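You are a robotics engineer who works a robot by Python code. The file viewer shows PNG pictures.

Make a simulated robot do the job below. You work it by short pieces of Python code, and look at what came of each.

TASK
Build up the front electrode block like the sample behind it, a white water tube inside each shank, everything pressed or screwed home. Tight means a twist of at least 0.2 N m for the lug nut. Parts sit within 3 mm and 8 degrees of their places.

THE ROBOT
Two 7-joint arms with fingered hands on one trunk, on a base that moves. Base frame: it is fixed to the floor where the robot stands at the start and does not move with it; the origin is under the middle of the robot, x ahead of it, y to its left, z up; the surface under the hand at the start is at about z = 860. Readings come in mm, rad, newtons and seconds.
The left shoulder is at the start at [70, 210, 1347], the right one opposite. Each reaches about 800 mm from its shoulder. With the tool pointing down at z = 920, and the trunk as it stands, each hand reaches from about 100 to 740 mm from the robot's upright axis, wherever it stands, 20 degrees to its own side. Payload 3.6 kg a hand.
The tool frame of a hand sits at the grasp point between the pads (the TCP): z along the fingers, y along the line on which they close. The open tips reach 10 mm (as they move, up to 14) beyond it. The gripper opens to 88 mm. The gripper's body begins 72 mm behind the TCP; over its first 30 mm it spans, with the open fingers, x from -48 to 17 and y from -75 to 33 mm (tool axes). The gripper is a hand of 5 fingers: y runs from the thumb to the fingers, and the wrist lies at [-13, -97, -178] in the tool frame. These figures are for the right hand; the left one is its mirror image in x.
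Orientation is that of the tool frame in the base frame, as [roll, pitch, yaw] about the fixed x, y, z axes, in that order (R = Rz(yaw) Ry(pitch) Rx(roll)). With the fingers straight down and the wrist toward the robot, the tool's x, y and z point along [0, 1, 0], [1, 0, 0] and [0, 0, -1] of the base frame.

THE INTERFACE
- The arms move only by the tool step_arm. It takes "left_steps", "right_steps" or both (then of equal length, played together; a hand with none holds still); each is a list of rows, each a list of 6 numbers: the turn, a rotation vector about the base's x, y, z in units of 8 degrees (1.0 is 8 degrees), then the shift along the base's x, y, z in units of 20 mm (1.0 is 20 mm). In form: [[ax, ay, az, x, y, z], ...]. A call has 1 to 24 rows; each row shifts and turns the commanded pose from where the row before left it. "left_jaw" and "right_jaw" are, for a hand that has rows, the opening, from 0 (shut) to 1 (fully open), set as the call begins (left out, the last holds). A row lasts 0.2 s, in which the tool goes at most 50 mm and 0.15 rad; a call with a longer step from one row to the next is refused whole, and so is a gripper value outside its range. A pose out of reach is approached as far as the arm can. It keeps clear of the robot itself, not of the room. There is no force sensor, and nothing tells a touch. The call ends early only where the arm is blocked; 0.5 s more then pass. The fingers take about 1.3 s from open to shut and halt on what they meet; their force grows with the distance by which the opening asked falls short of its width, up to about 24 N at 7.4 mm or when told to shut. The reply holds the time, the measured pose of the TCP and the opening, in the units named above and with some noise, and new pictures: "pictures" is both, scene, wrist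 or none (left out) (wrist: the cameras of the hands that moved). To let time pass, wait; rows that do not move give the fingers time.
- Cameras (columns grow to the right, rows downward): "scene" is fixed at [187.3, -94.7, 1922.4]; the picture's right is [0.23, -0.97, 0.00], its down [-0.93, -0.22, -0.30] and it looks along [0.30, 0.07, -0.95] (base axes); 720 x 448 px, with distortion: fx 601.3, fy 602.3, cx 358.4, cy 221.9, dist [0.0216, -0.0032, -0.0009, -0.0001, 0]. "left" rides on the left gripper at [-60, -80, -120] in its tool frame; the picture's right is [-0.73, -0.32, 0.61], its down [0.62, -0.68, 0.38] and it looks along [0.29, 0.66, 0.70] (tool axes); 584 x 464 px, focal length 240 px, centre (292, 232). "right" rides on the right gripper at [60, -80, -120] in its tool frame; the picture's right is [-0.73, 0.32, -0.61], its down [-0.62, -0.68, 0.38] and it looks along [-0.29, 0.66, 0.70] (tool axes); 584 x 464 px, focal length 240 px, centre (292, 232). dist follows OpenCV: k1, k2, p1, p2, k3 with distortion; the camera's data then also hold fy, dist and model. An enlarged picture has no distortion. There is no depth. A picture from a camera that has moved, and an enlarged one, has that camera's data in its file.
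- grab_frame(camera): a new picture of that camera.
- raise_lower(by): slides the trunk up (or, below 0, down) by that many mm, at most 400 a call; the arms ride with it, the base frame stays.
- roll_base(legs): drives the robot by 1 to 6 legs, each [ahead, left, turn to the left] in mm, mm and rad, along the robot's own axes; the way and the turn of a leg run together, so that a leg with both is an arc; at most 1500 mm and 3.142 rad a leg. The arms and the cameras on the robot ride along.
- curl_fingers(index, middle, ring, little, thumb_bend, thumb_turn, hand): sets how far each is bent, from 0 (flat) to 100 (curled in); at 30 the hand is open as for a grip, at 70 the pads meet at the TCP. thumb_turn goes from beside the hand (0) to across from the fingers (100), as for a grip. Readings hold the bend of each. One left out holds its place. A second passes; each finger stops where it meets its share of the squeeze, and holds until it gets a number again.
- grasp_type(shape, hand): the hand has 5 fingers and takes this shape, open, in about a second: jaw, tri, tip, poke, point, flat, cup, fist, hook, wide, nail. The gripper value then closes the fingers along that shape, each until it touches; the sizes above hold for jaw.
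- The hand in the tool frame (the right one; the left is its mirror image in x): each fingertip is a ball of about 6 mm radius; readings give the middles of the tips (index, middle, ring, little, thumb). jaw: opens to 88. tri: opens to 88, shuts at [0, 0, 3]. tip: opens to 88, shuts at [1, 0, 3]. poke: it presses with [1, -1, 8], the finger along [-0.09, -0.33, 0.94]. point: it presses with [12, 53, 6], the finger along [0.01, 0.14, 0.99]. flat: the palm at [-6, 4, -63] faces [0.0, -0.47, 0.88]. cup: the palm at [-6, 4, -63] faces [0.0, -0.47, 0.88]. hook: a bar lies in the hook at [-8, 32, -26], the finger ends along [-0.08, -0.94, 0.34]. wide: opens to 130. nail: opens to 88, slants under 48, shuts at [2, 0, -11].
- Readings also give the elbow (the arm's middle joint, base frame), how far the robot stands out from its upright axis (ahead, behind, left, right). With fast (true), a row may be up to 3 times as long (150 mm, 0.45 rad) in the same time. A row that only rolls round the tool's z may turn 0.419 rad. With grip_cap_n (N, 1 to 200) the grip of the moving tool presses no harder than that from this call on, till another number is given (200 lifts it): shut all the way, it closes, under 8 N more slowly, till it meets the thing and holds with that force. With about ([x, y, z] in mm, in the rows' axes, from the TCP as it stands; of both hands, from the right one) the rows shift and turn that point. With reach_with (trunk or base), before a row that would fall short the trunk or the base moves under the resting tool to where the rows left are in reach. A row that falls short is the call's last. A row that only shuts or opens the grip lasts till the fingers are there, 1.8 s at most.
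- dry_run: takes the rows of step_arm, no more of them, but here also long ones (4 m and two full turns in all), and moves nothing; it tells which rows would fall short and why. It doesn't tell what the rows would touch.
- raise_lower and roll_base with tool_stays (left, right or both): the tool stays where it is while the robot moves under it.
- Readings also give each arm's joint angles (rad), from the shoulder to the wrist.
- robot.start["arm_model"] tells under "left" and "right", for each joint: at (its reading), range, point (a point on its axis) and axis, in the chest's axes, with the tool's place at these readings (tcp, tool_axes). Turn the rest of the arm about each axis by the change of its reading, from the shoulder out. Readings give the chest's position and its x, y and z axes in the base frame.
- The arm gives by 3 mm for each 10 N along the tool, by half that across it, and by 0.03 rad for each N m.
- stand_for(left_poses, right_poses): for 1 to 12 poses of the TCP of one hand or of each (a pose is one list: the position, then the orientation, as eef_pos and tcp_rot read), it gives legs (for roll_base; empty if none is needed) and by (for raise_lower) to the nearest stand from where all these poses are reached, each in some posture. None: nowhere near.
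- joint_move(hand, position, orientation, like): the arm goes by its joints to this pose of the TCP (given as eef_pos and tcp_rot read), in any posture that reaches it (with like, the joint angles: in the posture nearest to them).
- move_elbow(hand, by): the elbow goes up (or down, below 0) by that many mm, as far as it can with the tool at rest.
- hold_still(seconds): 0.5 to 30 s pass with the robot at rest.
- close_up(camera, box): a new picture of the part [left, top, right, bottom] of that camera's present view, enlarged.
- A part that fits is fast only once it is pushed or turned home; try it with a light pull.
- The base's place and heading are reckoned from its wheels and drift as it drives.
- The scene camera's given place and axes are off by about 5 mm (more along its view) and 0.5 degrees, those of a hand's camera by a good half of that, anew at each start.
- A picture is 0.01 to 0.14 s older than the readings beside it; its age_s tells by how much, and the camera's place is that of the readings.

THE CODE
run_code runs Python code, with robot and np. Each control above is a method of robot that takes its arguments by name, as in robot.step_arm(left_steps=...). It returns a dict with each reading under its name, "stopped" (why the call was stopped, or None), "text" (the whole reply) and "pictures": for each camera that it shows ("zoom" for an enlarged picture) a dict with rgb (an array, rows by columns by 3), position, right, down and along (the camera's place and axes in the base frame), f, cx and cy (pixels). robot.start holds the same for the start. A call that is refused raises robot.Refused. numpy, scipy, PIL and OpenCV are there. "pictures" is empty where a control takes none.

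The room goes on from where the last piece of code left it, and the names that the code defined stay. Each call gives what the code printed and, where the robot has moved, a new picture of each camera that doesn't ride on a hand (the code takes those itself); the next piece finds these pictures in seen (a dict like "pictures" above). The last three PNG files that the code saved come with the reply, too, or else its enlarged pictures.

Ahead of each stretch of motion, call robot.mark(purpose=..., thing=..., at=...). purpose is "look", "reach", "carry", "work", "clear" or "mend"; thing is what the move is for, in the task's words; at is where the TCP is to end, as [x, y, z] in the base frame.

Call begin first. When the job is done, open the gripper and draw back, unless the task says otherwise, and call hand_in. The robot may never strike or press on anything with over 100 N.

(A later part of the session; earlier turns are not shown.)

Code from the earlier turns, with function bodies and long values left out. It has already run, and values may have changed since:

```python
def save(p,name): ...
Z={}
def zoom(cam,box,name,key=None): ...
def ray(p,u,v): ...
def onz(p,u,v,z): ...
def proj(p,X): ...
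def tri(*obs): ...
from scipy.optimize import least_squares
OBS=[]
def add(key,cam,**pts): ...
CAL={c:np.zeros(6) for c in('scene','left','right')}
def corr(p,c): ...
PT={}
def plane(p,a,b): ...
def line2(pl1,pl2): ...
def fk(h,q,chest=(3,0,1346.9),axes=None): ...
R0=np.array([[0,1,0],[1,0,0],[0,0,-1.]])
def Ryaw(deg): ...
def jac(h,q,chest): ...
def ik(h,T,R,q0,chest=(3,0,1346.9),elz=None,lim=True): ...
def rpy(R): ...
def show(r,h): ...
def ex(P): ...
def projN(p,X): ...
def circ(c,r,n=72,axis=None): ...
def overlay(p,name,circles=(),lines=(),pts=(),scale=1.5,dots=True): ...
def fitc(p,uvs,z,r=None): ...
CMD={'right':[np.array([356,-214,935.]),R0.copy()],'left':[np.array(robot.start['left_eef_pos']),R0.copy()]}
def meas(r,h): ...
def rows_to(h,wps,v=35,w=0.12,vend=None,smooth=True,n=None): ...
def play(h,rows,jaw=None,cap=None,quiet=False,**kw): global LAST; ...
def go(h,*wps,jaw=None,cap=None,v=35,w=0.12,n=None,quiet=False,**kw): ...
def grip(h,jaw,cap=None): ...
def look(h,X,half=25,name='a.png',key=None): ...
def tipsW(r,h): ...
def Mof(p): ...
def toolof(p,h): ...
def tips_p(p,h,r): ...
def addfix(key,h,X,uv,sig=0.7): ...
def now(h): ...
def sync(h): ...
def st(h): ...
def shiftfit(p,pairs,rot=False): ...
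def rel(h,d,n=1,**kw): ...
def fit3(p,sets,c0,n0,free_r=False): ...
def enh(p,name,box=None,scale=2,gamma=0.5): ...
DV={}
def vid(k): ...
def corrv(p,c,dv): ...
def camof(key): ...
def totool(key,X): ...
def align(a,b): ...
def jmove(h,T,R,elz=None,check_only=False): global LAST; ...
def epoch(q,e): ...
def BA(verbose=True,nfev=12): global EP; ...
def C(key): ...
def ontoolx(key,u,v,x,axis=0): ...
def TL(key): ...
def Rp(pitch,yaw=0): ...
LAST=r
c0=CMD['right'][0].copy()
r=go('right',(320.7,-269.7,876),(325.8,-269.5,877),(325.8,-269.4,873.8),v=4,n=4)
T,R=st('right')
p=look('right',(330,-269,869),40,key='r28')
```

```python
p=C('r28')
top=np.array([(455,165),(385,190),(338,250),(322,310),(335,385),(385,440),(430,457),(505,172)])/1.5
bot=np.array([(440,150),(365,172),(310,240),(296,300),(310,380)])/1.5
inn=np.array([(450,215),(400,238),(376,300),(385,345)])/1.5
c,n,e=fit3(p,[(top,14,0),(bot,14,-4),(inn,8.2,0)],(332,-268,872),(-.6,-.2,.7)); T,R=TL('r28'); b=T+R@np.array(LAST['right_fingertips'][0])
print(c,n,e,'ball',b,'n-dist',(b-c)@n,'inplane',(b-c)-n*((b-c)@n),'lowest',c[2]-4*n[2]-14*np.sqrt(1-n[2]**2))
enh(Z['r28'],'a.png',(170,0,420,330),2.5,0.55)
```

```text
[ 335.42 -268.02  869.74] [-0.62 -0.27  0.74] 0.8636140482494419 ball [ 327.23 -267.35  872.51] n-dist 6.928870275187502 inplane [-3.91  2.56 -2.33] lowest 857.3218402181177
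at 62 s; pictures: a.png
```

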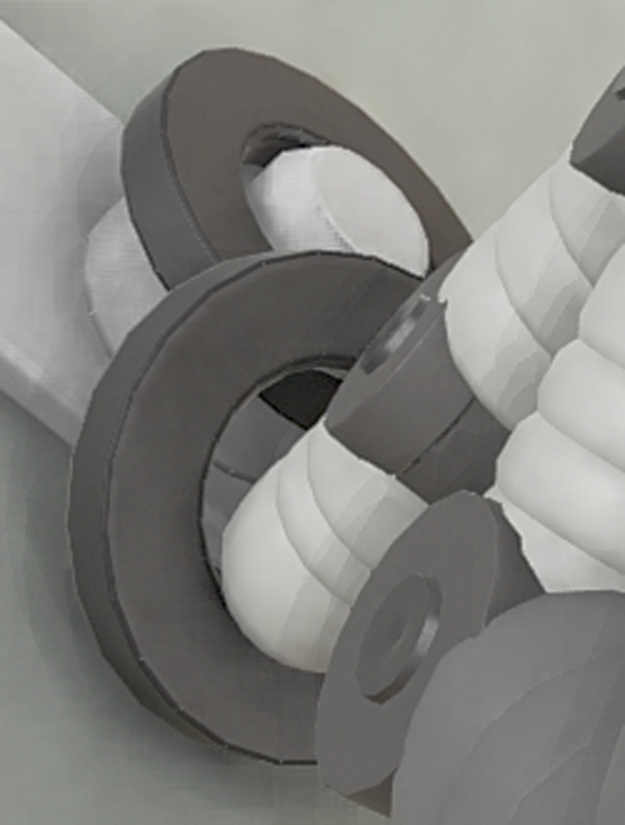

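```python
r=go('right',(328.5,-269.8,875.3),(330.8,-269.8,874),(330.8,-269.8,872),v=3,n=3); T,R=st('right'); print(T+R@np.array(r['right_fingertips'][0]),r['right_fingertips'][0])
p=look('right',(330,-269,869),40,key='r29')
overlay(p,'a.png',circles=[(PT['rp2'],4.5)]+[(t,5.5,t-p['position']) for t in np.array(tips_p(Z['r29'],'right',r))[[0]]])
```

```text
right cmd [ 330.8 -269.8  872. ] meas [ 329.4 -269.7  871.9] err [-1.4  0.1 -0.1] rot err [-0.    0.19  0.01] w 0.0 elb [-76.8, -272.8, 1154.3] t 63.5
  actual [ 330.68 -270.93  872.15] off [-0.12 -1.13  0.15] rot [0.02 0.26 0.02]
[ 331.72 -269.02  869.55] [1.9, 0.0, 2.8]
at 64 s; pictures: scene, a.png
```

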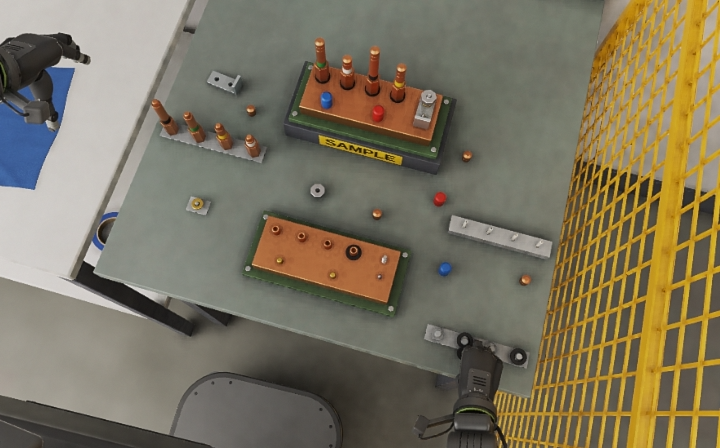

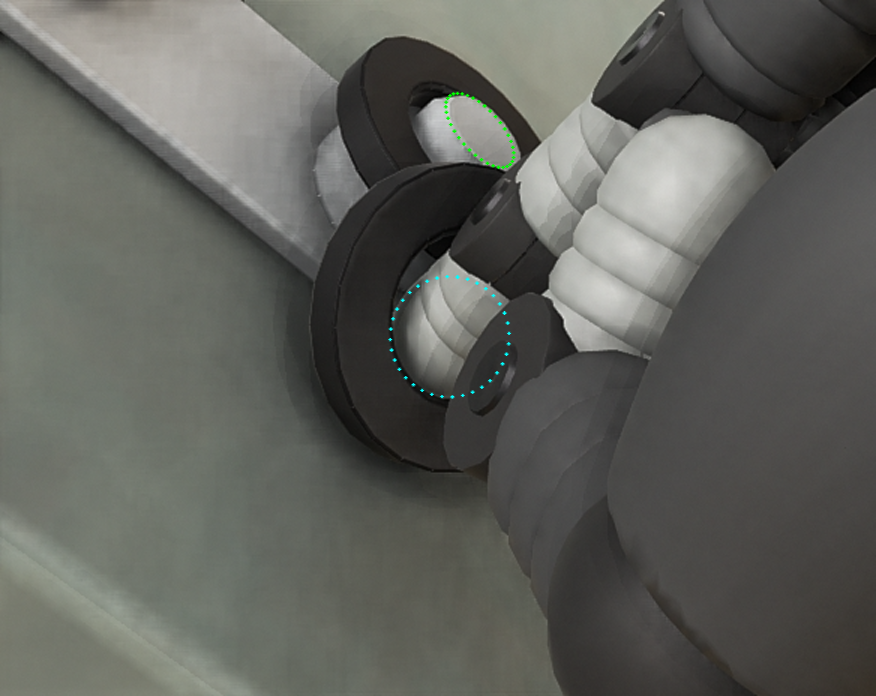

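```python
r=go('right',(324,-269,871.3),(317,-265,870.3),v=4); T,R=st('right'); print(T+R@np.array(r['right_fingertips'][0]),r['right_fingertips'][0])
p=look('right',(324,-266,866),40,key='r30')
overlay(p,'a.png',circles=[(PT['rp2'],4.5)]+[(t,5.5,t-p['position']) for t in np.array(tips_p(Z['r30'],'right',r))[[0]]])
```

```text
right cmd [ 317.  -265.   870.3] meas [ 316.1 -265.1  869.7] err [-0.9 -0.1 -0.6] rot err [-0.06  0.19  0.01] w 0.0 elb [-84.8, -261.7, 1157.9] t 64.9
  actual [ 316.9  -266.13  870.14] off [-0.1  -1.13 -0.16] rot [-0.11  0.28 -0.04]
[ 317.93 -264.23  867.54] [1.9, 0.0, 2.8]
at 65 s; pictures: scene, a.png
```

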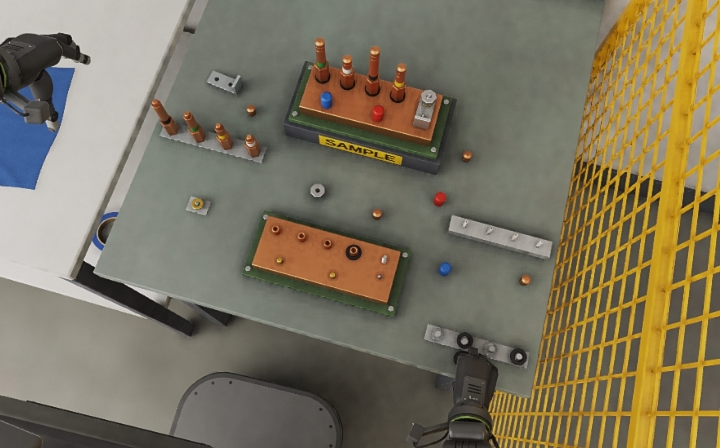

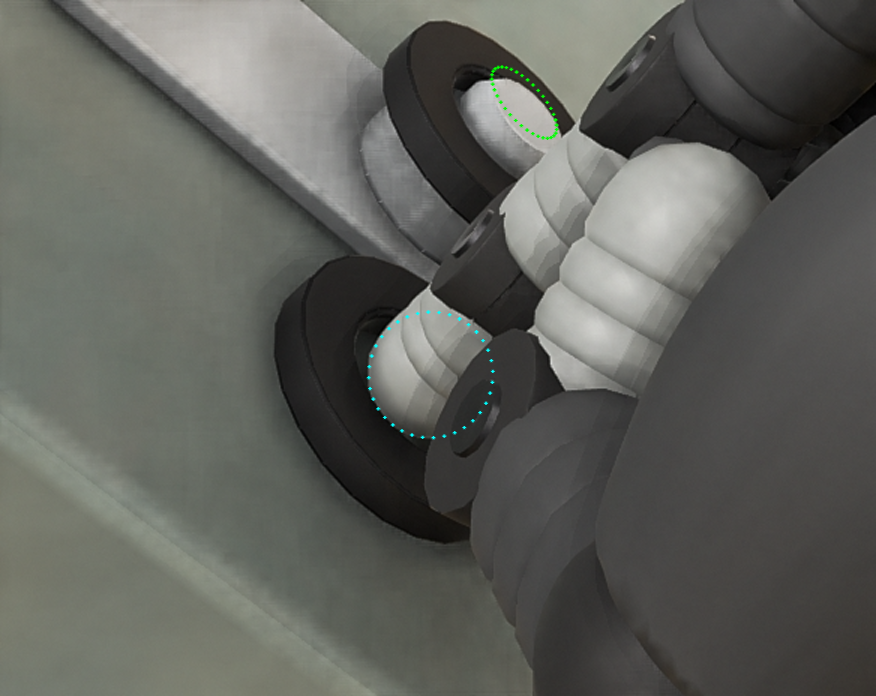

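```python
r=go('right',(318.5,-240,869.7),(320,-200,869.7),(326,-179,869.7),(347,-165,869.7),v=13); T,R=st('right'); print(T+R@np.array(r['right_fingertips'][0]),r['right_fingertips'][0])
p=look('right',(345,-165,866),40,key='r31')
```

```text
right cmd [ 347.  -165.   869.7] meas [ 348.  -165.   871.6] err [1.  0.  1.9] rot err [-0.06  0.19  0.01] w 0.0 elb [-84.4, -184.1, 1101.3] t 67.5
  actual [ 349.43 -164.97  870.72] off [2.43 0.03 1.02] rot [0.   0.18 0.06]
[ 350.47 -163.06  868.12] [1.9, 0.0, 2.8]
at 67 s; pictures: scene, a.png
```

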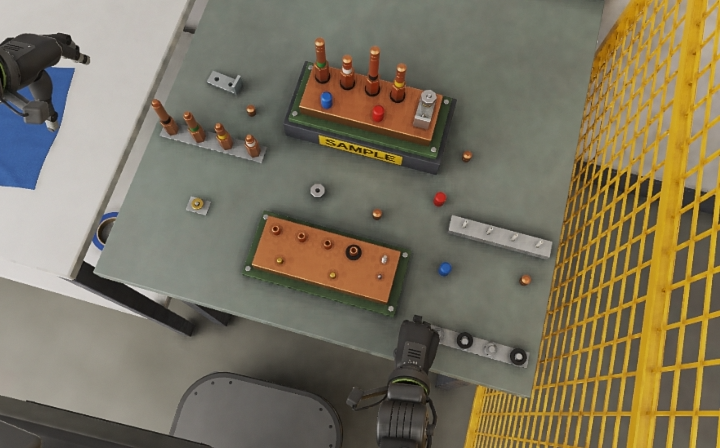

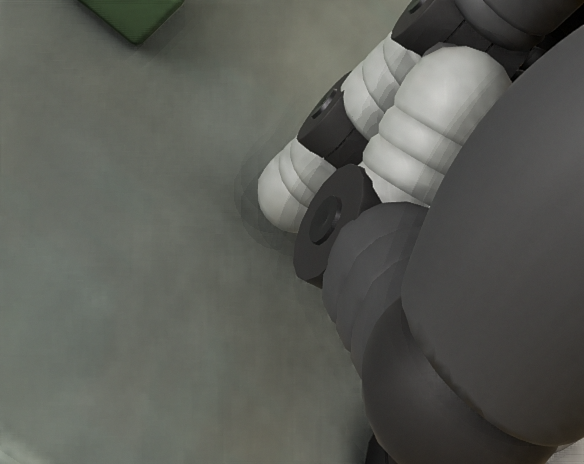

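```python
r=robot.grab_frame(camera='right'); save(r['pictures']['right'],'c.png')
r=go('right',((342,-172,888),Rp(14)),((335,-185,905),Rp(0)),v=20)
r=robot.grasp_type(shape='nail',hand='right'); LAST=r; st('right')
r=robot.grab_frame(camera='right'); Z['r32']=r['pictures']['right']; save(Z['r32'],'a.png')
```

```text
right cmd [ 335. -185.  905.] meas [ 333.4 -184.   905.7] err [-1.6  1.   0.7] rot err [-0.46 -0.21 -0.04] w 0.0 elb [-51.3, -248.8, 1117.3] t 68.8
  actual [ 333.9  -185.71  902.98] off [-1.1  -0.71 -2.02] rot [-0.24 -0.23 -0.08]
at 70 s; pictures: scene, c.png, a.png
```

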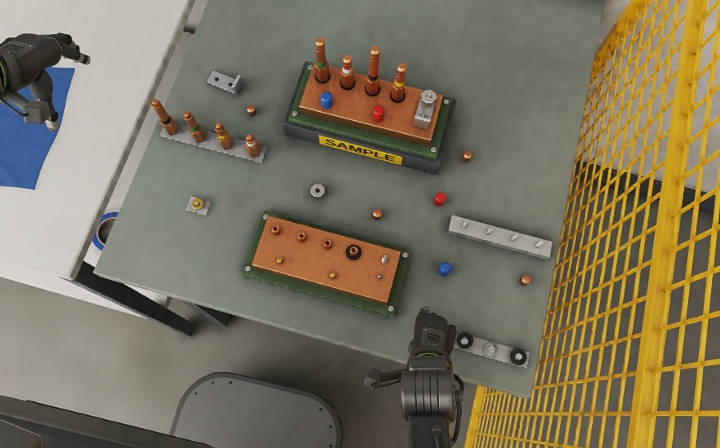

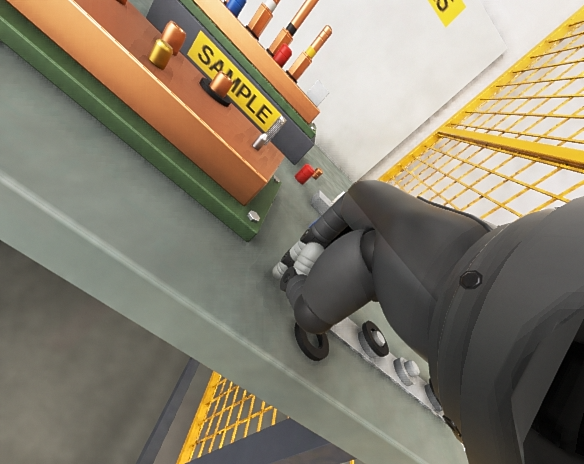

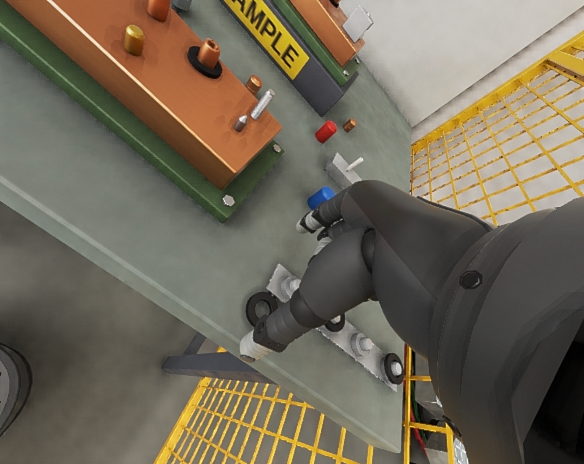

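```python
zoom('right',[225,255,315,335],'a.png','r32_ring')
zoom('right',[110,10,300,220],'b.png','r32_blk')
```

```text
at 70 s; pictures: a.png, b.png
```

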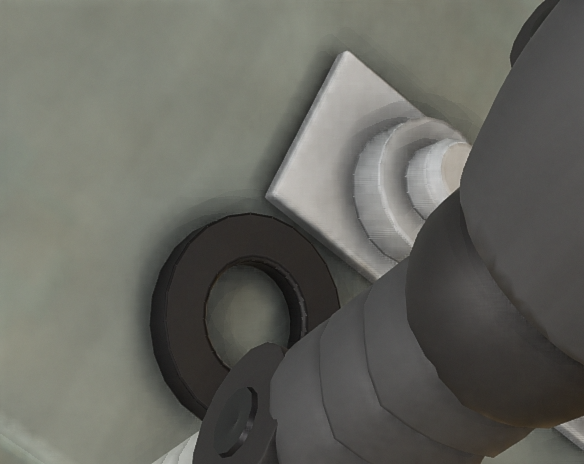

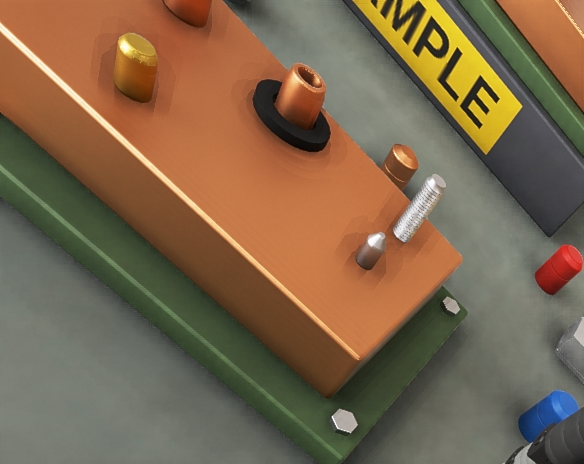

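```python
add('r32_ring','right',rs1=(346,50),rs2=(265,195))
add('r32_blk','right',s4=(309,77),pR=(138,45),stud=(438,181),pin=(381,235),bFR=(344,420),bBR=(450,305),cFR=(359,357))
BA(verbose=False); print(CAL['right'],DV[vid('r32_ring')],PT['rs2'],PT['s3'])
ZT=PT['rs2'][2]-3
c,e=fitc(C('r32_ring'),[(252,213),(300,232),(333,280),(205,226),(172,275),(167,330),(185,385)],ZT+4); print(c,e)
RING1=np.array([c[0],c[1],ZT+4])
robot.mark(purpose='mend',thing='black seal ring 1',at=[c[0],c[1],ZT-6])
r=go('right',((c[0]+0.5,c[1]+0.5,872),Ryaw(62)),jaw=0.43,w=0.135); st('right'); print(r['right_fingertips'],r['stands out'])
p=look('right',RING1+[0,0,6],42,key='r33')
overlay(p,'a.png',circles=[(RING1,14)],pts=[PT['rs2'],PT['rs1'],PT['rp1']])
```

```text
[-0.   -0.    0.    1.28  0.58 -9.38] [ 0.   -0.    0.    0.53  0.13  1.55] [ 338.73 -194.99  863.32] [453.44   3.96 919.17]
[ 322.71 -200.73   13.87] 0.14650719172145088
right cmd [ 323.21 -200.23  872.  ] meas [ 323.2 -198.5  872.8] err [-0.01  1.73  0.8 ] rot err [ 0.34 -0.05 -0.28] w 39.2 elb [58.0, -362.1, 1215.9] t 72.4
  actual [ 324.22 -199.37  871.4 ] off [ 1.01  0.86 -0.6 ] rot [ 0.31  0.15 -0.12]
[[1.4, 25.0, -10.5], [-7.8, -3.3, -40.2], [-21.3, -6.5, -46.7], [-31.1, -6.3, -51.9], [1.1, -25.1, -11.5]] [560.0, 267.0, 487.0, 562.0]
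at 72 s; pictures: scene, a.png
```

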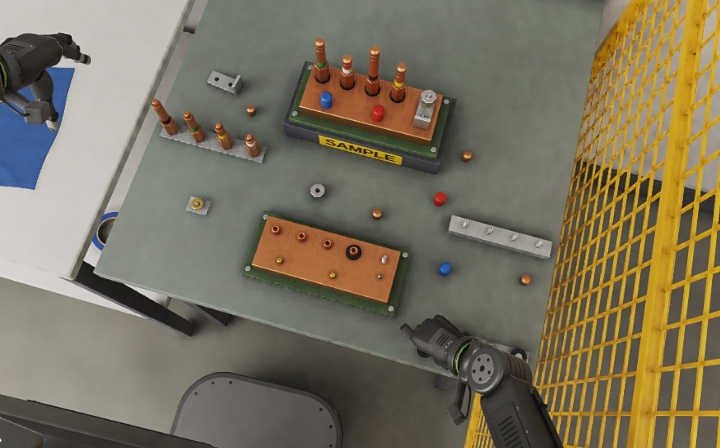

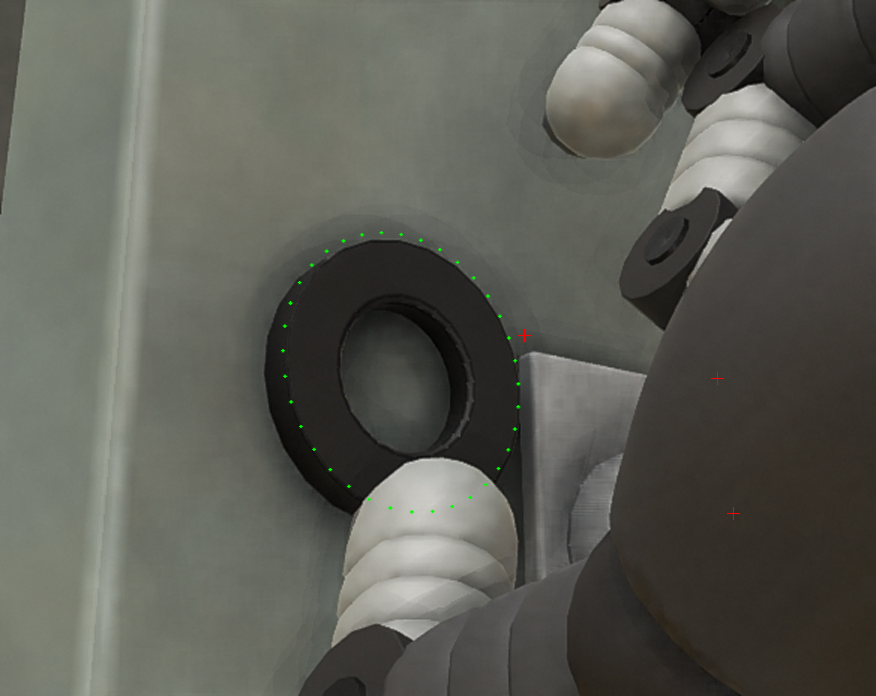

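```python
r=robot.move_elbow(hand='right',by=-110); LAST=r; show(r,'right'); print(r['stands out']); st('right')
p=look('right',RING1+[0,0,6],42,key='r34')
overlay(p,'a.png',circles=[(RING1,14)],pts=[PT['rs2']])
```

```text
right pos [323.3, -199.9, 873.2] rot [3.14, 0.0, 2.648] w 39.0 elb [1.9, -264.0, 1111.6] t 73.7 stop None
[560.0, 267.0, 488.0, 476.0]
  actual [ 323.19 -199.7   870.79] off [-0.01  0.53 -1.21] rot [ 0.02  0.02 -0.14]
at 74 s; pictures: scene, a.png
```

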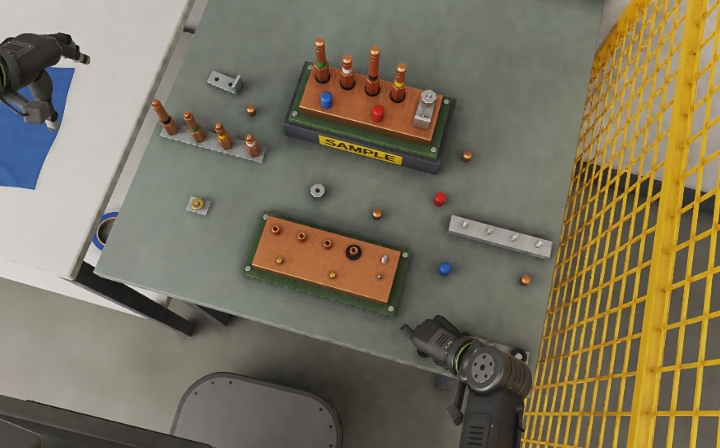

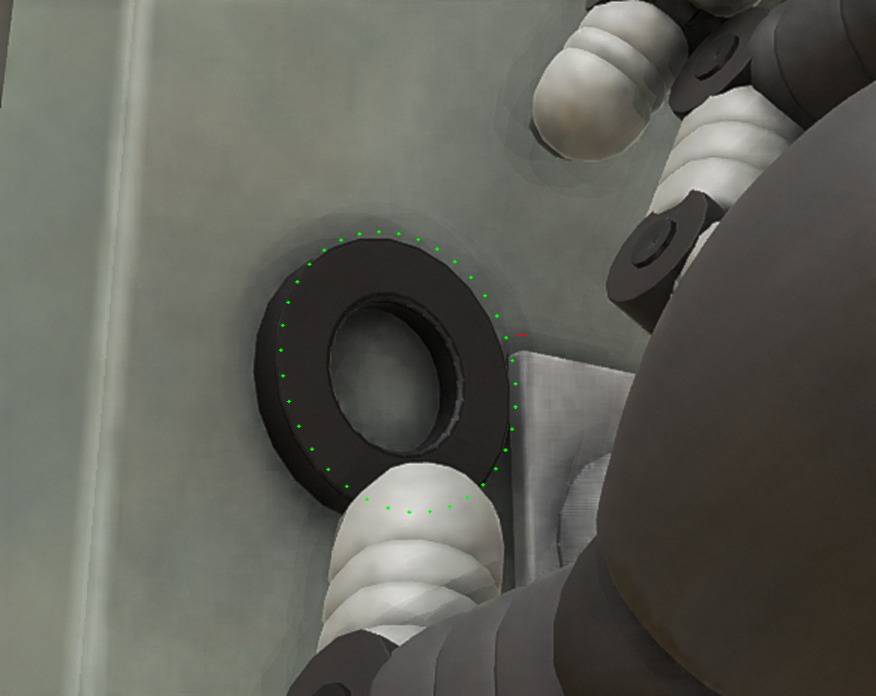

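```python
def est(h,r=None):
    """best guess of the TCP's offset from the command: picture pose and reading averaged"""
    r=r or LAST; T,R=now(h); d=(0.55*(T-CMD[h][0])+0.45*(np.array(r[h+'_eef_pos'])-CMD[h][0])); return d
c0=CMD['right'][0].copy()
r=go('right',c0+[0.8,-1.4,-8],(c0[0]+0.8,c0[1]-1.4,852.3),v=9); st('right')
r=grip('right',0,cap=4)
look('right',RING1,40,key='r35',name='a.png')
t=np.array(r['right_fingertips']); sep=t[0,1]-t[4,1]; print('sep',sep)
if 30<sep<42:
    robot.mark(purpose='carry',thing='black seal ring 1',at=[454,3,912])
    held=np.array([1.2,-1.6,-2.0]); s3=PT['s3']; tgt=s3+[0,0,5]-R0@held
    c0=CMD['right'][0].copy()
    rows=rows_to('right',[c0+[0,0,8]],n=1)+rows_to('right',[((330,-190,890),Ryaw(56)),((365,-130,930),Ryaw(32)),((tgt[0]-8,tgt[1]-18,935),Ryaw(3)),((tgt[0],tgt[1],930),R0),(tgt,R0)],v=38,w=0.14)
    r=play('right',rows); d=est('right'); t=np.array(r['right_fingertips']); print(d,t[[0,4]])
    look('right',s3,40,key='r36',name='b.png')
    if t[0,1]-t[4,1]>28:
        held[1]=(t[0,1]+t[4,1])/2+0.3; tgt=s3-R0@held; tgt[:2]-=0.8*d[:2]
        r=go('right',tgt+[0,0,3.5],tgt+[0,0,-7],v=5,n=3); print(r['right_fingertips'])
        look('right',s3,40,key='r37',name='c.png')
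```

```text
right cmd [ 324.01 -201.63  852.3 ] meas [ 326.4 -201.3  855. ] err [2.39 0.33 2.7 ] rot err [ 0.03 -0.14 -0.28] w 39.4 elb [8.4, -260.7, 1107.5] t 75.0
  actual [ 326.23 -201.9   854.26] off [ 2.22 -0.27  1.96] rot [ 0.05 -0.01 -0.23]
right cmd [ 324.01 -201.63  852.3 ] meas [ 326.8 -200.8  855. ] err [2.79 0.83 2.7 ] rot err [ 0.13 -0.2  -0.28] w 29.1 elb [8.4, -260.7, 1107.5] t 75.8
  tips [[2.1, 18.5, -11.4], [-7.8, -3.3, -40.2], [-21.3, -6.5, -46.7], [-31.1, -6.3, -51.9], [1.1, -22.0, -12.6]]
sep 40.5
right cmd [455.04   2.76 922.17] meas [457.3   2.3 919.5] err [ 2.26 -0.46 -2.67] rot err [-0.17 -0.02 -0.1 ] w 0.2 elb [91.8, -113.3, 1042.9] t 79.4
[ 2.85 -1.15 -3.05] [[  4.7   2.4 -10.8]
 [  1.4  -6.9 -11.8]]
at 79 s; pictures: scene, a.png, b.png
```

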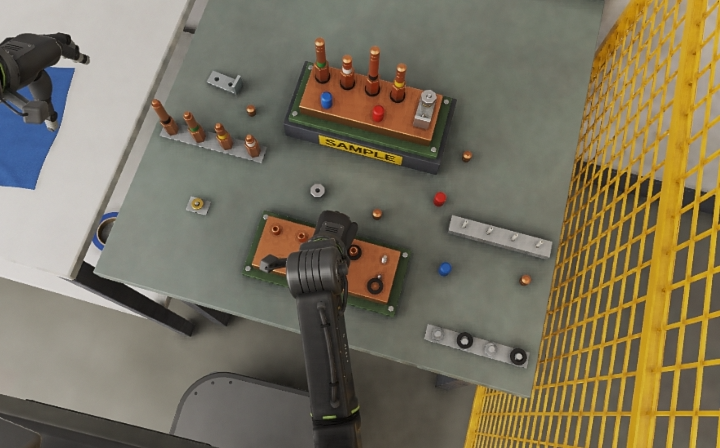

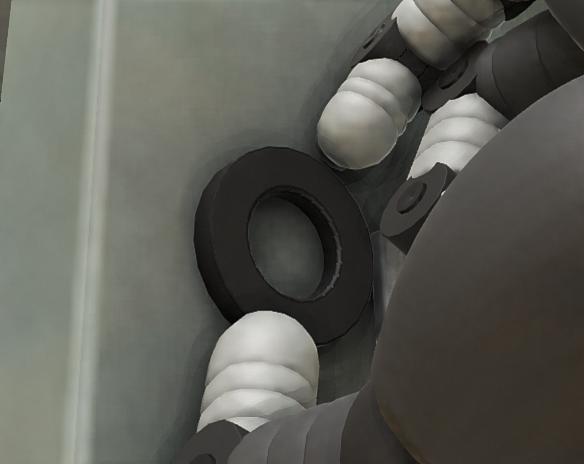

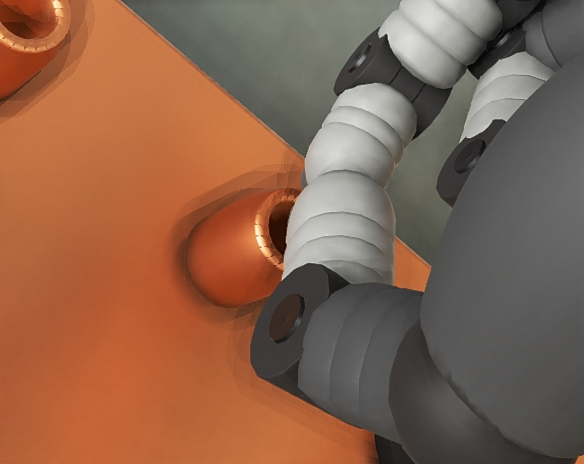

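```python
zoom('scene',[345,235,425,315],'a.png','s38')
r=robot.grab_frame(camera='right'); Z['r38']=r['pictures']['right']; save(Z['r38'],'b.png')
print(onz(C('s0'),375,285,904))
```

```text
[403.81 -91.71 904.  ]
at 79 s; pictures: a.png, b.png
```

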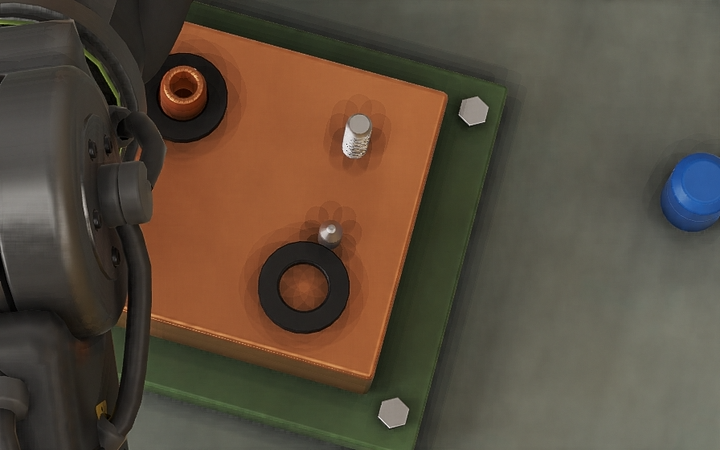

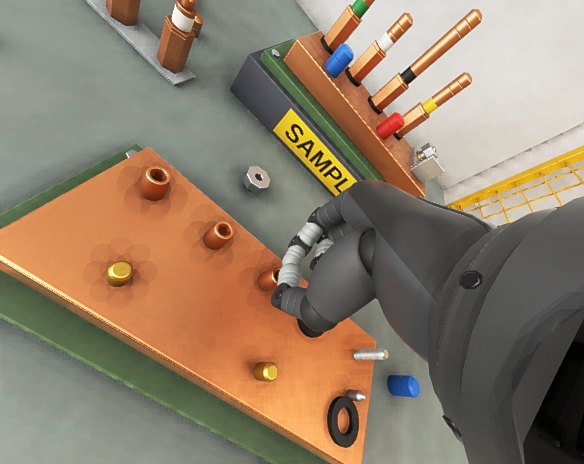

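```python
c,e=fitc(C('s38'),[(304,241),(349,287),(304,333),(259,287)],904); print(c,e, onz(C('s38'),331,228,915.3),PT['pin'])
RING1=np.array([c[0],c[1],904.2])
robot.mark(purpose='mend',thing='black seal ring 1',at=[c[0],c[1],894])
r=go('right',((445,-15,932),Ryaw(10)),((412,-80,930),Ryaw(48)),((c[0]+0.5,c[1]-0.7,918),Ryaw(56)),((c[0]+0.5,c[1]-0.7,903),Ryaw(56)),jaw=0.43,v=25,w=0.135); st('right'); print(r['right_fingertips'],r['stands out'])
p=look('right',RING1+[0,0,4],42,key='r39')
overlay(p,'a.png',circles=[(RING1,14)],pts=[PT['pin'],PT['cFR'],PT['stud']])
r2=robot.grab_frame(camera='right'); Z['r39f']=r2['pictures']['right']; save(Z['r39f'],'b.png')
```

```text
[402.16 -92.21  13.93] 0.25431545418734913 [419.29 -96.29 915.3 ] [419.25 -96.47 915.18]
right cmd [402.66 -92.91 903.  ] meas [400.8 -91.8 903. ] err [-1.86  1.11  0.  ] rot err [ 0.11 -0.   -0.18] w 37.8 elb [89.2, -295.7, 1130.5] t 81.8
  actual [401.44 -92.95 901.84] off [-1.22 -0.03 -1.16] rot [ 0.06 -0.01 -0.27]
[[0.8, 25.3, -9.8], [-7.1, -3.8, -39.2], [-20.7, -6.2, -46.5], [-30.6, -7.1, -51.9], [0.9, -26.4, -10.5]] [560.0, 267.0, 488.0, 505.0]
at 82 s; pictures: scene, a.png, b.png
```

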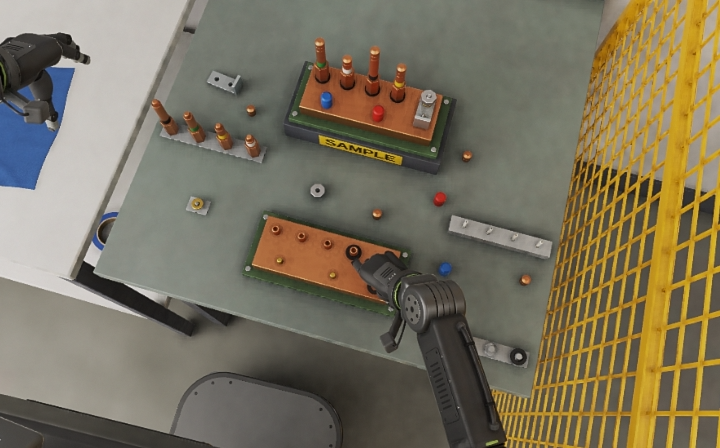

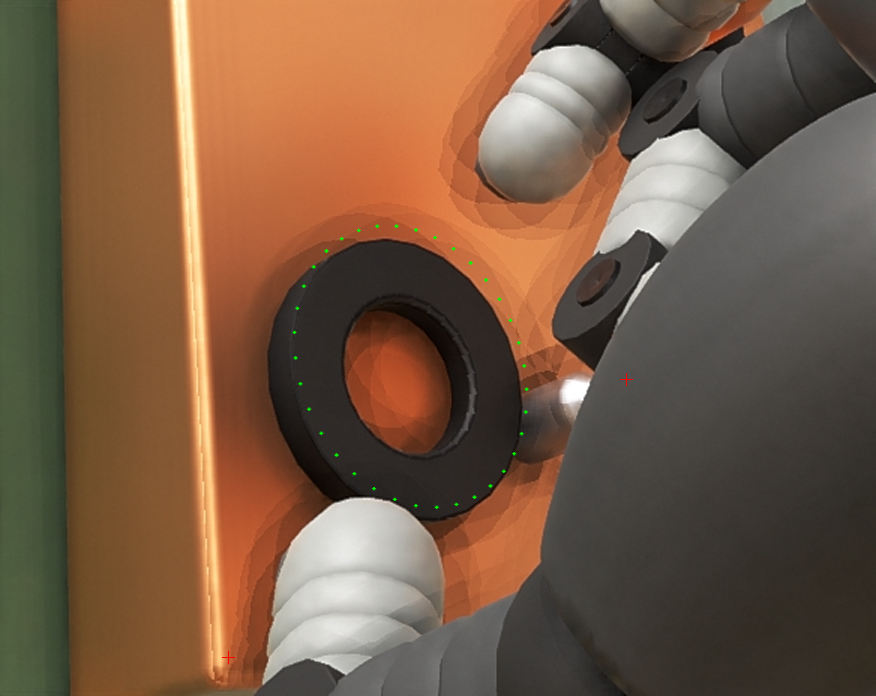

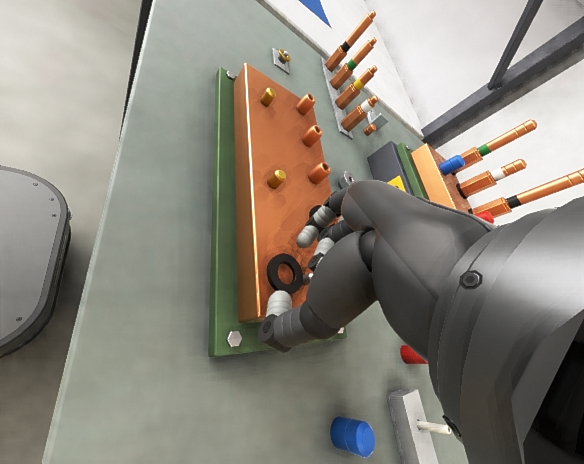

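```python
zoom('right',[240,70,350,200],'a.png','r39_a')
zoom('right',[205,290,305,370],'b.png','r39_b')
zoom('right',[310,400,400,464],'c.png','r39_c')
```

```text
at 82 s; pictures: a.png, b.png, c.png
```

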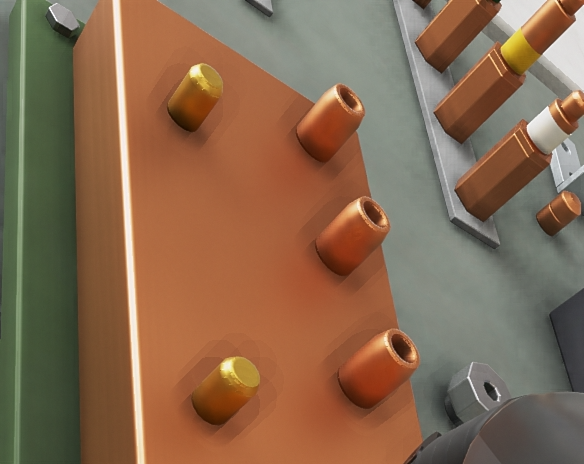

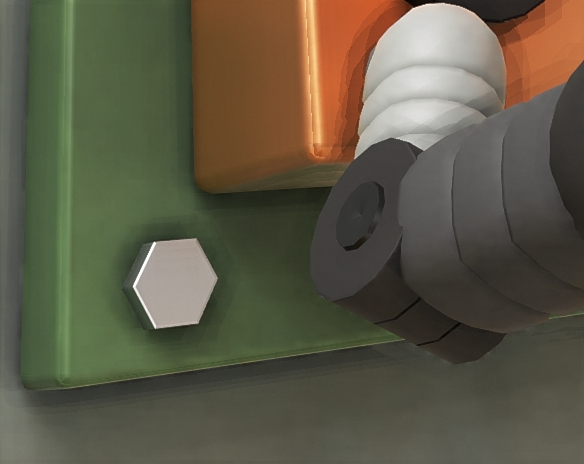

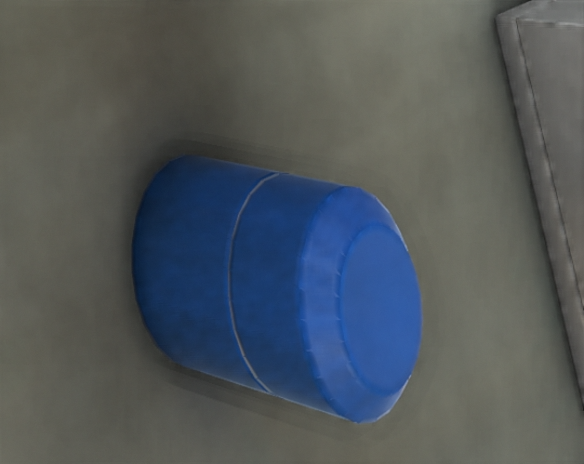

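```python
add('r39_a','right',pB=(208,78),pR=(241,372),s1=(349,98),s2=(374,214),s3=(403,347),nut=(493,389),bFL=(64,17),st2=(449,222))
OBS[:]=[o for o in OBS if not(o[0]=='r39_a' and o[2]=='st2')]
add('r39_b','right',bFR=(176,283),cFR=(316,157))
add('r39_c','right',blue=(381,307))
BA(verbose=False); print(CAL['right'],DV[vid('r39')],PT['cFR'],PT['s3'],PT['rs2'])
pts=np.array([(385,240),(450,265),(500,325),(523,400),(510,475),(470,512),(315,272),(294,335),(305,400),(340,465)])/1.5
ZB=PT['cFR'][2]
c,e=fitc(C('r39'),pts,ZB+4); print(c,e,totool('r39',[c[0],c[1],ZB+4]),TL('r39')[0],CMD['right'][0])
```

```text
[-0.   -0.    0.    1.33  0.55 -9.26] [ 0.    0.   -0.    0.53  1.45  1.12] [ 380.42 -117.69  900.26] [453.4    4.02 919.11] [ 338.76 -195.05  863.29]
[403.21 -91.63  13.79] 0.49980508792362777 [-1.11  0.58 -1.32] [401.97 -91.49 902.95] [402.66 -92.91 903.  ]
at 82 s; pictures: none, as the robot has not moved
```

```python
c0=CMD['right'][0].copy()
r=go('right',c0+[2.7,-0.2,-3],c0+[2.7,-0.2,-8.3],v=5,n=2); st('right')
look('right',RING1,40,key='r40',name='a.png')
r=grip('right',0,cap=5)
look('right',RING1,40,key='r41',name='b.png')
t=np.array(r['right_fingertips']); print('sep',t[0,1]-t[4,1])
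for k in('r40','r41'): print(k,TL(k)[0])
```

```text
right cmd [405.36 -93.11 894.7 ] meas [404.1 -93.8 895.3] err [-1.26 -0.69  0.6 ] rot err [ 0.2  -0.07 -0.24] w 38.3 elb [94.6, -294.9, 1123.0] t 82.7
  actual [404.27 -94.61 894.9 ] off [-1.09 -1.5   0.2 ] rot [ 0.29  0.04 -0.3 ]
right cmd [405.36 -93.11 894.7 ] meas [404.3 -93.6 894.8] err [-1.06 -0.49  0.1 ] rot err [ 0.2  -0.07 -0.24] w 26.4 elb [95.9, -294.4, 1124.6] t 83.5
  tips [[2.0, 17.0, -10.6], [-7.1, -3.8, -39.2], [-20.7, -6.2, -46.5], [-30.6, -7.1, -51.9], [1.5, -20.2, -11.4]]
sep 37.2
r40 [404.27 -94.61 894.9 ]
r41 [404.51 -94.31 894.44]
at 84 s; pictures: scene, a.png, b.png
```

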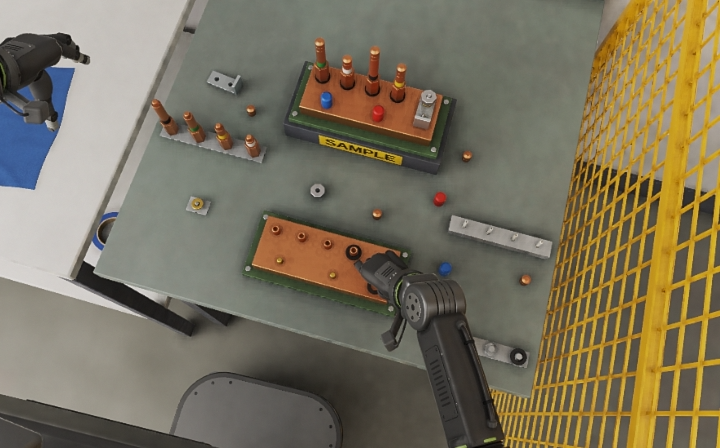

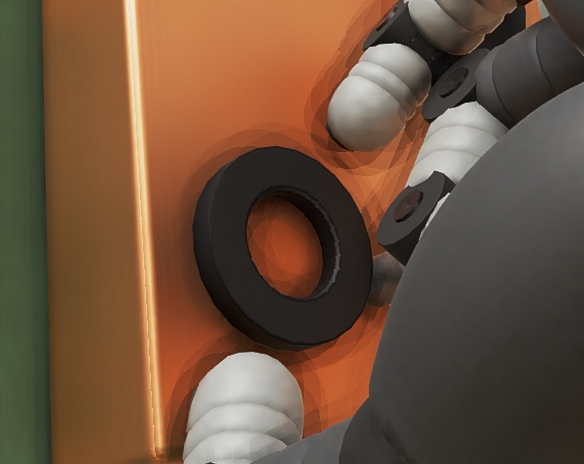

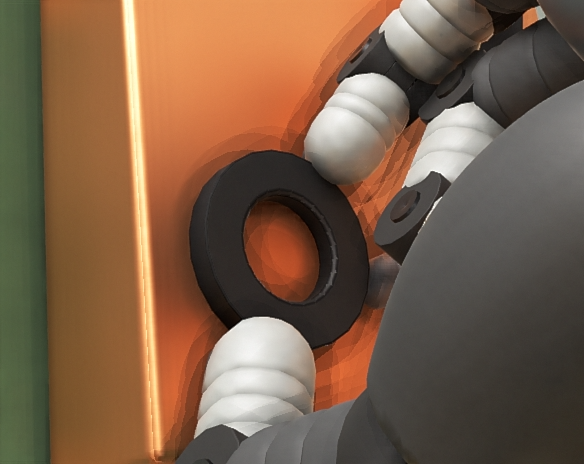

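```python
p=look('right',RING1,40,key='r42',name='a.png')
pts=[(268,150),(225,168),(207,215),(215,275),(238,310),(355,225),(369,275),(355,325),(320,347)]
for z in (903.3,904.3,905.3):
    c,e=fitc(C('r41'),pts,z); print(c,round(e,2),totool('r41',[c[0],c[1],z]))
pts=[(262,142),(205,205),(379,95)]
c,e=fitc(C('r20'),[(276,142),(228,160),(207,205),(212,260),(350,200),(368,260),(355,310),(320,337)],864.3); print('first try',c,e,totool('r20',[c[0],c[1],864.3]))
c,e=fitc(C('r35'),[(275,147),(228,168),(212,215),(222,280),(352,200),(373,265),(360,320),(325,344)],864.3); print('second try',c,e,totool('r35',[c[0],c[1],864.3]))
```

```text
[402.03 -93.42  13.92] 0.77 [ 2.58 -0.63 -8.86]
[401.21 -93.74  13.8 ] 0.77 [ 3.08 -1.35 -9.86]
[400.39 -94.07  13.69] 0.76 [  3.58  -2.07 -10.86]
first try [ 381.95 -280.56   13.91] 0.1835998985394074 [ 1.03 -2.01 -9.8 ]
second try [ 323.06 -201.89   13.91] 0.2547024247396248 [  2.9   -2.08 -10.06]
at 84 s; pictures: a.png
```

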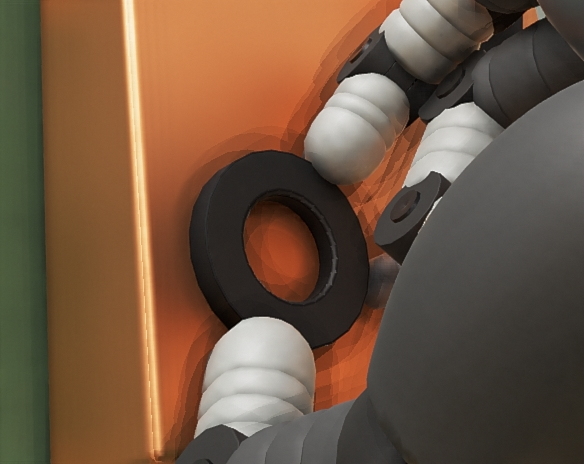

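```python
robot.mark(purpose='carry',thing='black seal ring 1',at=[455,3,910])
Rw=Ryaw(50); held=np.array([2.3,-1.6,-3.0]); s3=PT['s3']; tgt=s3+[0,0,7]-Rw@held
c0=CMD['right'][0].copy()
rows=rows_to('right',[c0+[0,0,8]],n=1)+rows_to('right',[((408,-80,917),Ryaw(55)),((430,-25,925),Ryaw(52)),(tgt,Rw)],v=30,w=0.14)
r=play('right',rows); d=est('right'); t=np.array(r['right_fingertips']); print(d,t[[0,4]])
z=robot.close_up(camera='right',box=[220,220,350,323])['pictures']['zoom']; Z['r43']=z; save(z,'a.png')
if t[0,1]-t[4,1]>28:
    held[1]=(t[0,1]+t[4,1])/2+0.2; tgt=s3-Rw@held-0.85*d
    r=go('right',tgt+[0,0,3.5],tgt+[0,0,-7],v=5,n=3); print(r['right_fingertips'])
    look('right',s3,40,key='r44',name='b.png')
```

```text
right cmd [456.19   3.77 923.11] meas [458.7   2.4 923.4] err [ 2.51 -1.37  0.29] rot err [-0.07  0.06  0.2 ] w 19.7 elb [151.9, -229.7, 1089.5] t 85.2
[ 1.69 -1.79  0.32] [[  2.3  14.9 -10.3]
 [  2.2 -17.6 -11.6]]
right cmd [454.46   4.94 908.84] meas [454.4   3.2 910.8] err [-0.06 -1.74  1.96] rot err [-0.15  0.05  0.15] w 9.3 elb [149.5, -227.2, 1088.6] t 87.1
[[1.4, 11.1, -10.5], [-6.2, -3.6, -38.7], [-21.1, -6.6, -45.7], [-29.7, -7.0, -52.0], [2.2, -11.1, -10.7]]
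at 87 s; pictures: scene, a.png, b.png
```

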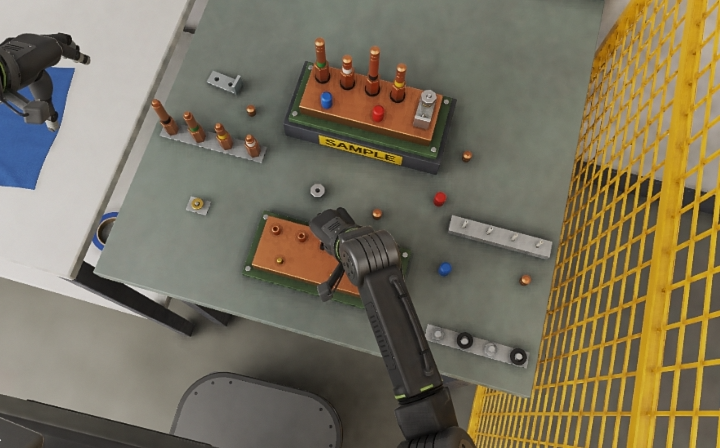

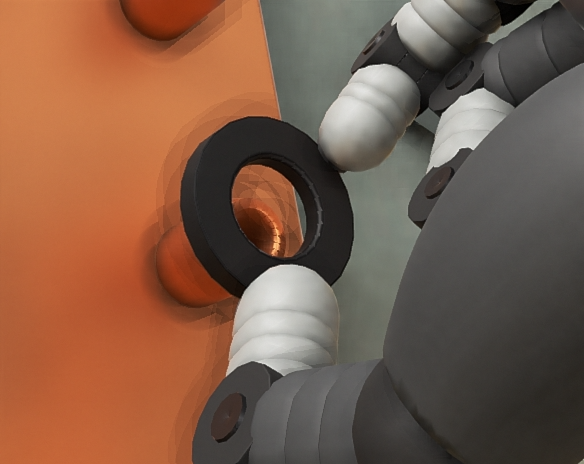

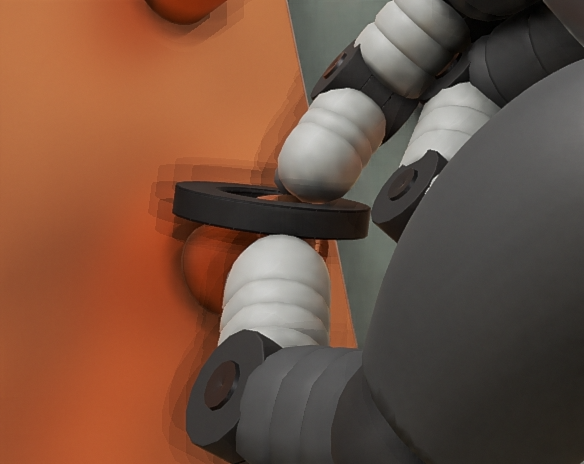

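```python
p=look('right',PT['s3'],24,key='r45',name='a.png'); enh(Z['r45'],'a.png',None,1.5,0.6)
p=C('r43')
c,n,e=fit3(p,[([(258,116),(305,133),(342,178),(354,228),(338,277),(215,138),(197,190),(207,245)],14,0),([(181,205),(192,250),(188,168)],14,-4)],(456,3,930),(0,0,1)); print(c,n,e,totool('r43',c))
overlay(p,'b.png',circles=[(c,14,n),(c-4*n,14,n),(PT['s3'],6),((*PT['s3'][:2],900.2),7),((*PT['s2'][:2],900.2),7)])
r=robot.grab_frame(camera='left'); save(r['pictures']['left'],'c.png')
```

```text
[452.3    5.54 928.11] [-0.01 -0.03  1.  ] 0.17448463904992373 [ 6.28 -0.16 -4.64]
at 87 s; pictures: a.png, b.png, c.png
```

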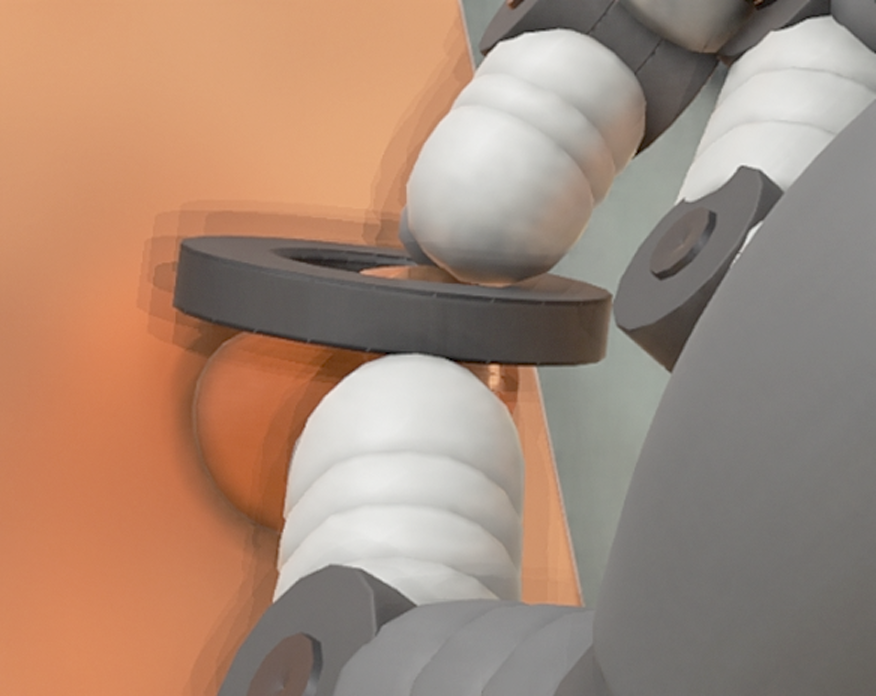

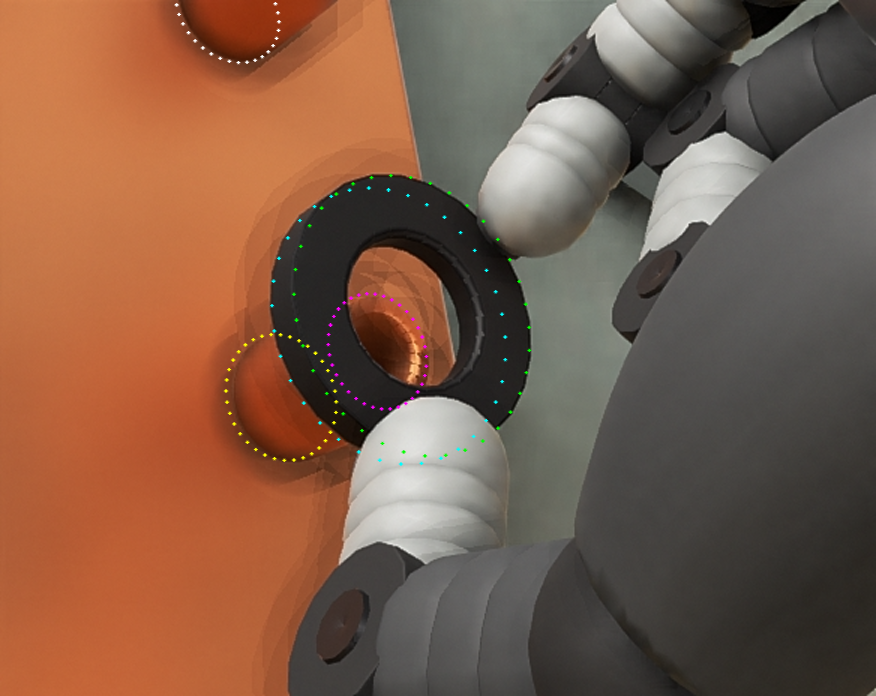

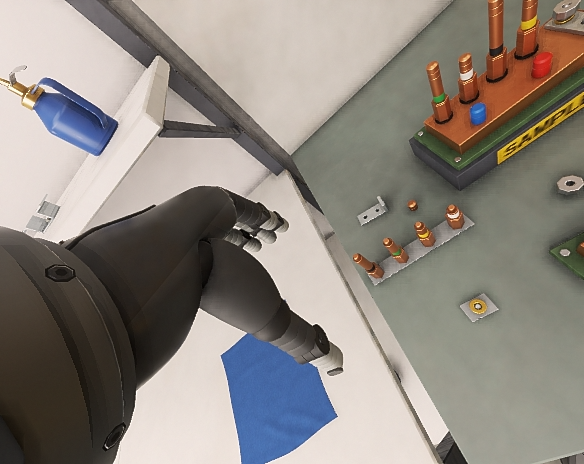

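```python
p=C('r45')
def fitimg(p,sets,c0,n0):
    """image-space fit of coaxial circles: sets of (uvs,radius,offset)"""
    def f(x):
        n=x[3:6]/np.linalg.norm(x[3:6]); e=[np.linalg.norm(x[3:6])-1]
        for uvs,rad,off in sets:
            P=projN(p,circ(x[:3]+n*off,rad,360,n)); A=P; B=np.roll(P,1,0)
            for uv in np.array(uvs,float):
                t=np.clip(((uv-A)*(B-A)).sum(1)/((B-A)**2).sum(1),0,1); e.append(np.linalg.norm(A+t[:,None]*(B-A)-uv,axis=1).min())
        return e
    s=least_squares(f,[*c0,*(np.array(n0)/np.linalg.norm(n0))],x_scale=[1,1,1,.05,.05,.05]); return s.x[:3],s.x[3:6]/np.linalg.norm(s.x[3:6]),np.abs(s.fun).max()
T,R=TL('r45')
top=np.array([(181,245),(611,298),(230,237),(330,243),(400,252),(560,275),(220,263),(310,283),(420,296),(530,303)])/1.5
bot=np.array([(174,306),(250,333),(360,352),(480,363),(600,362)])/1.5
c,n,e=fitimg(p,[(top,14,0),(bot,14,-4)],PT['s3']+[0,0,0],R@np.array([.68,.57,-.5])); print(c,n,e,'tool',totool('r45',c),R.T@n)
print('boss in tool',totool('r45',PT['s3']),'tips',LAST['right_fingertips'])
overlay(p,'a.png',circles=[(c,14,n),(c-4*n,14,n),(c,7.5,n),(PT['s3'],6),((*PT['s3'][:2],900.2),7)])
```

```text
[454.23  10.47 915.22] [0.19 0.94 0.28] 2.1713219178774965 tool [ 4.61  4.46 -5.37] [ 0.45  0.85 -0.28]
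boss in tool [ 1.11 -1.02 -9.26] tips [[1.4, 11.1, -10.5], [-6.2, -3.6, -38.7], [-21.1, -6.6, -45.7], [-29.7, -7.0, -52.0], [2.2, -11.1, -10.7]]
at 87 s; pictures: a.png
```

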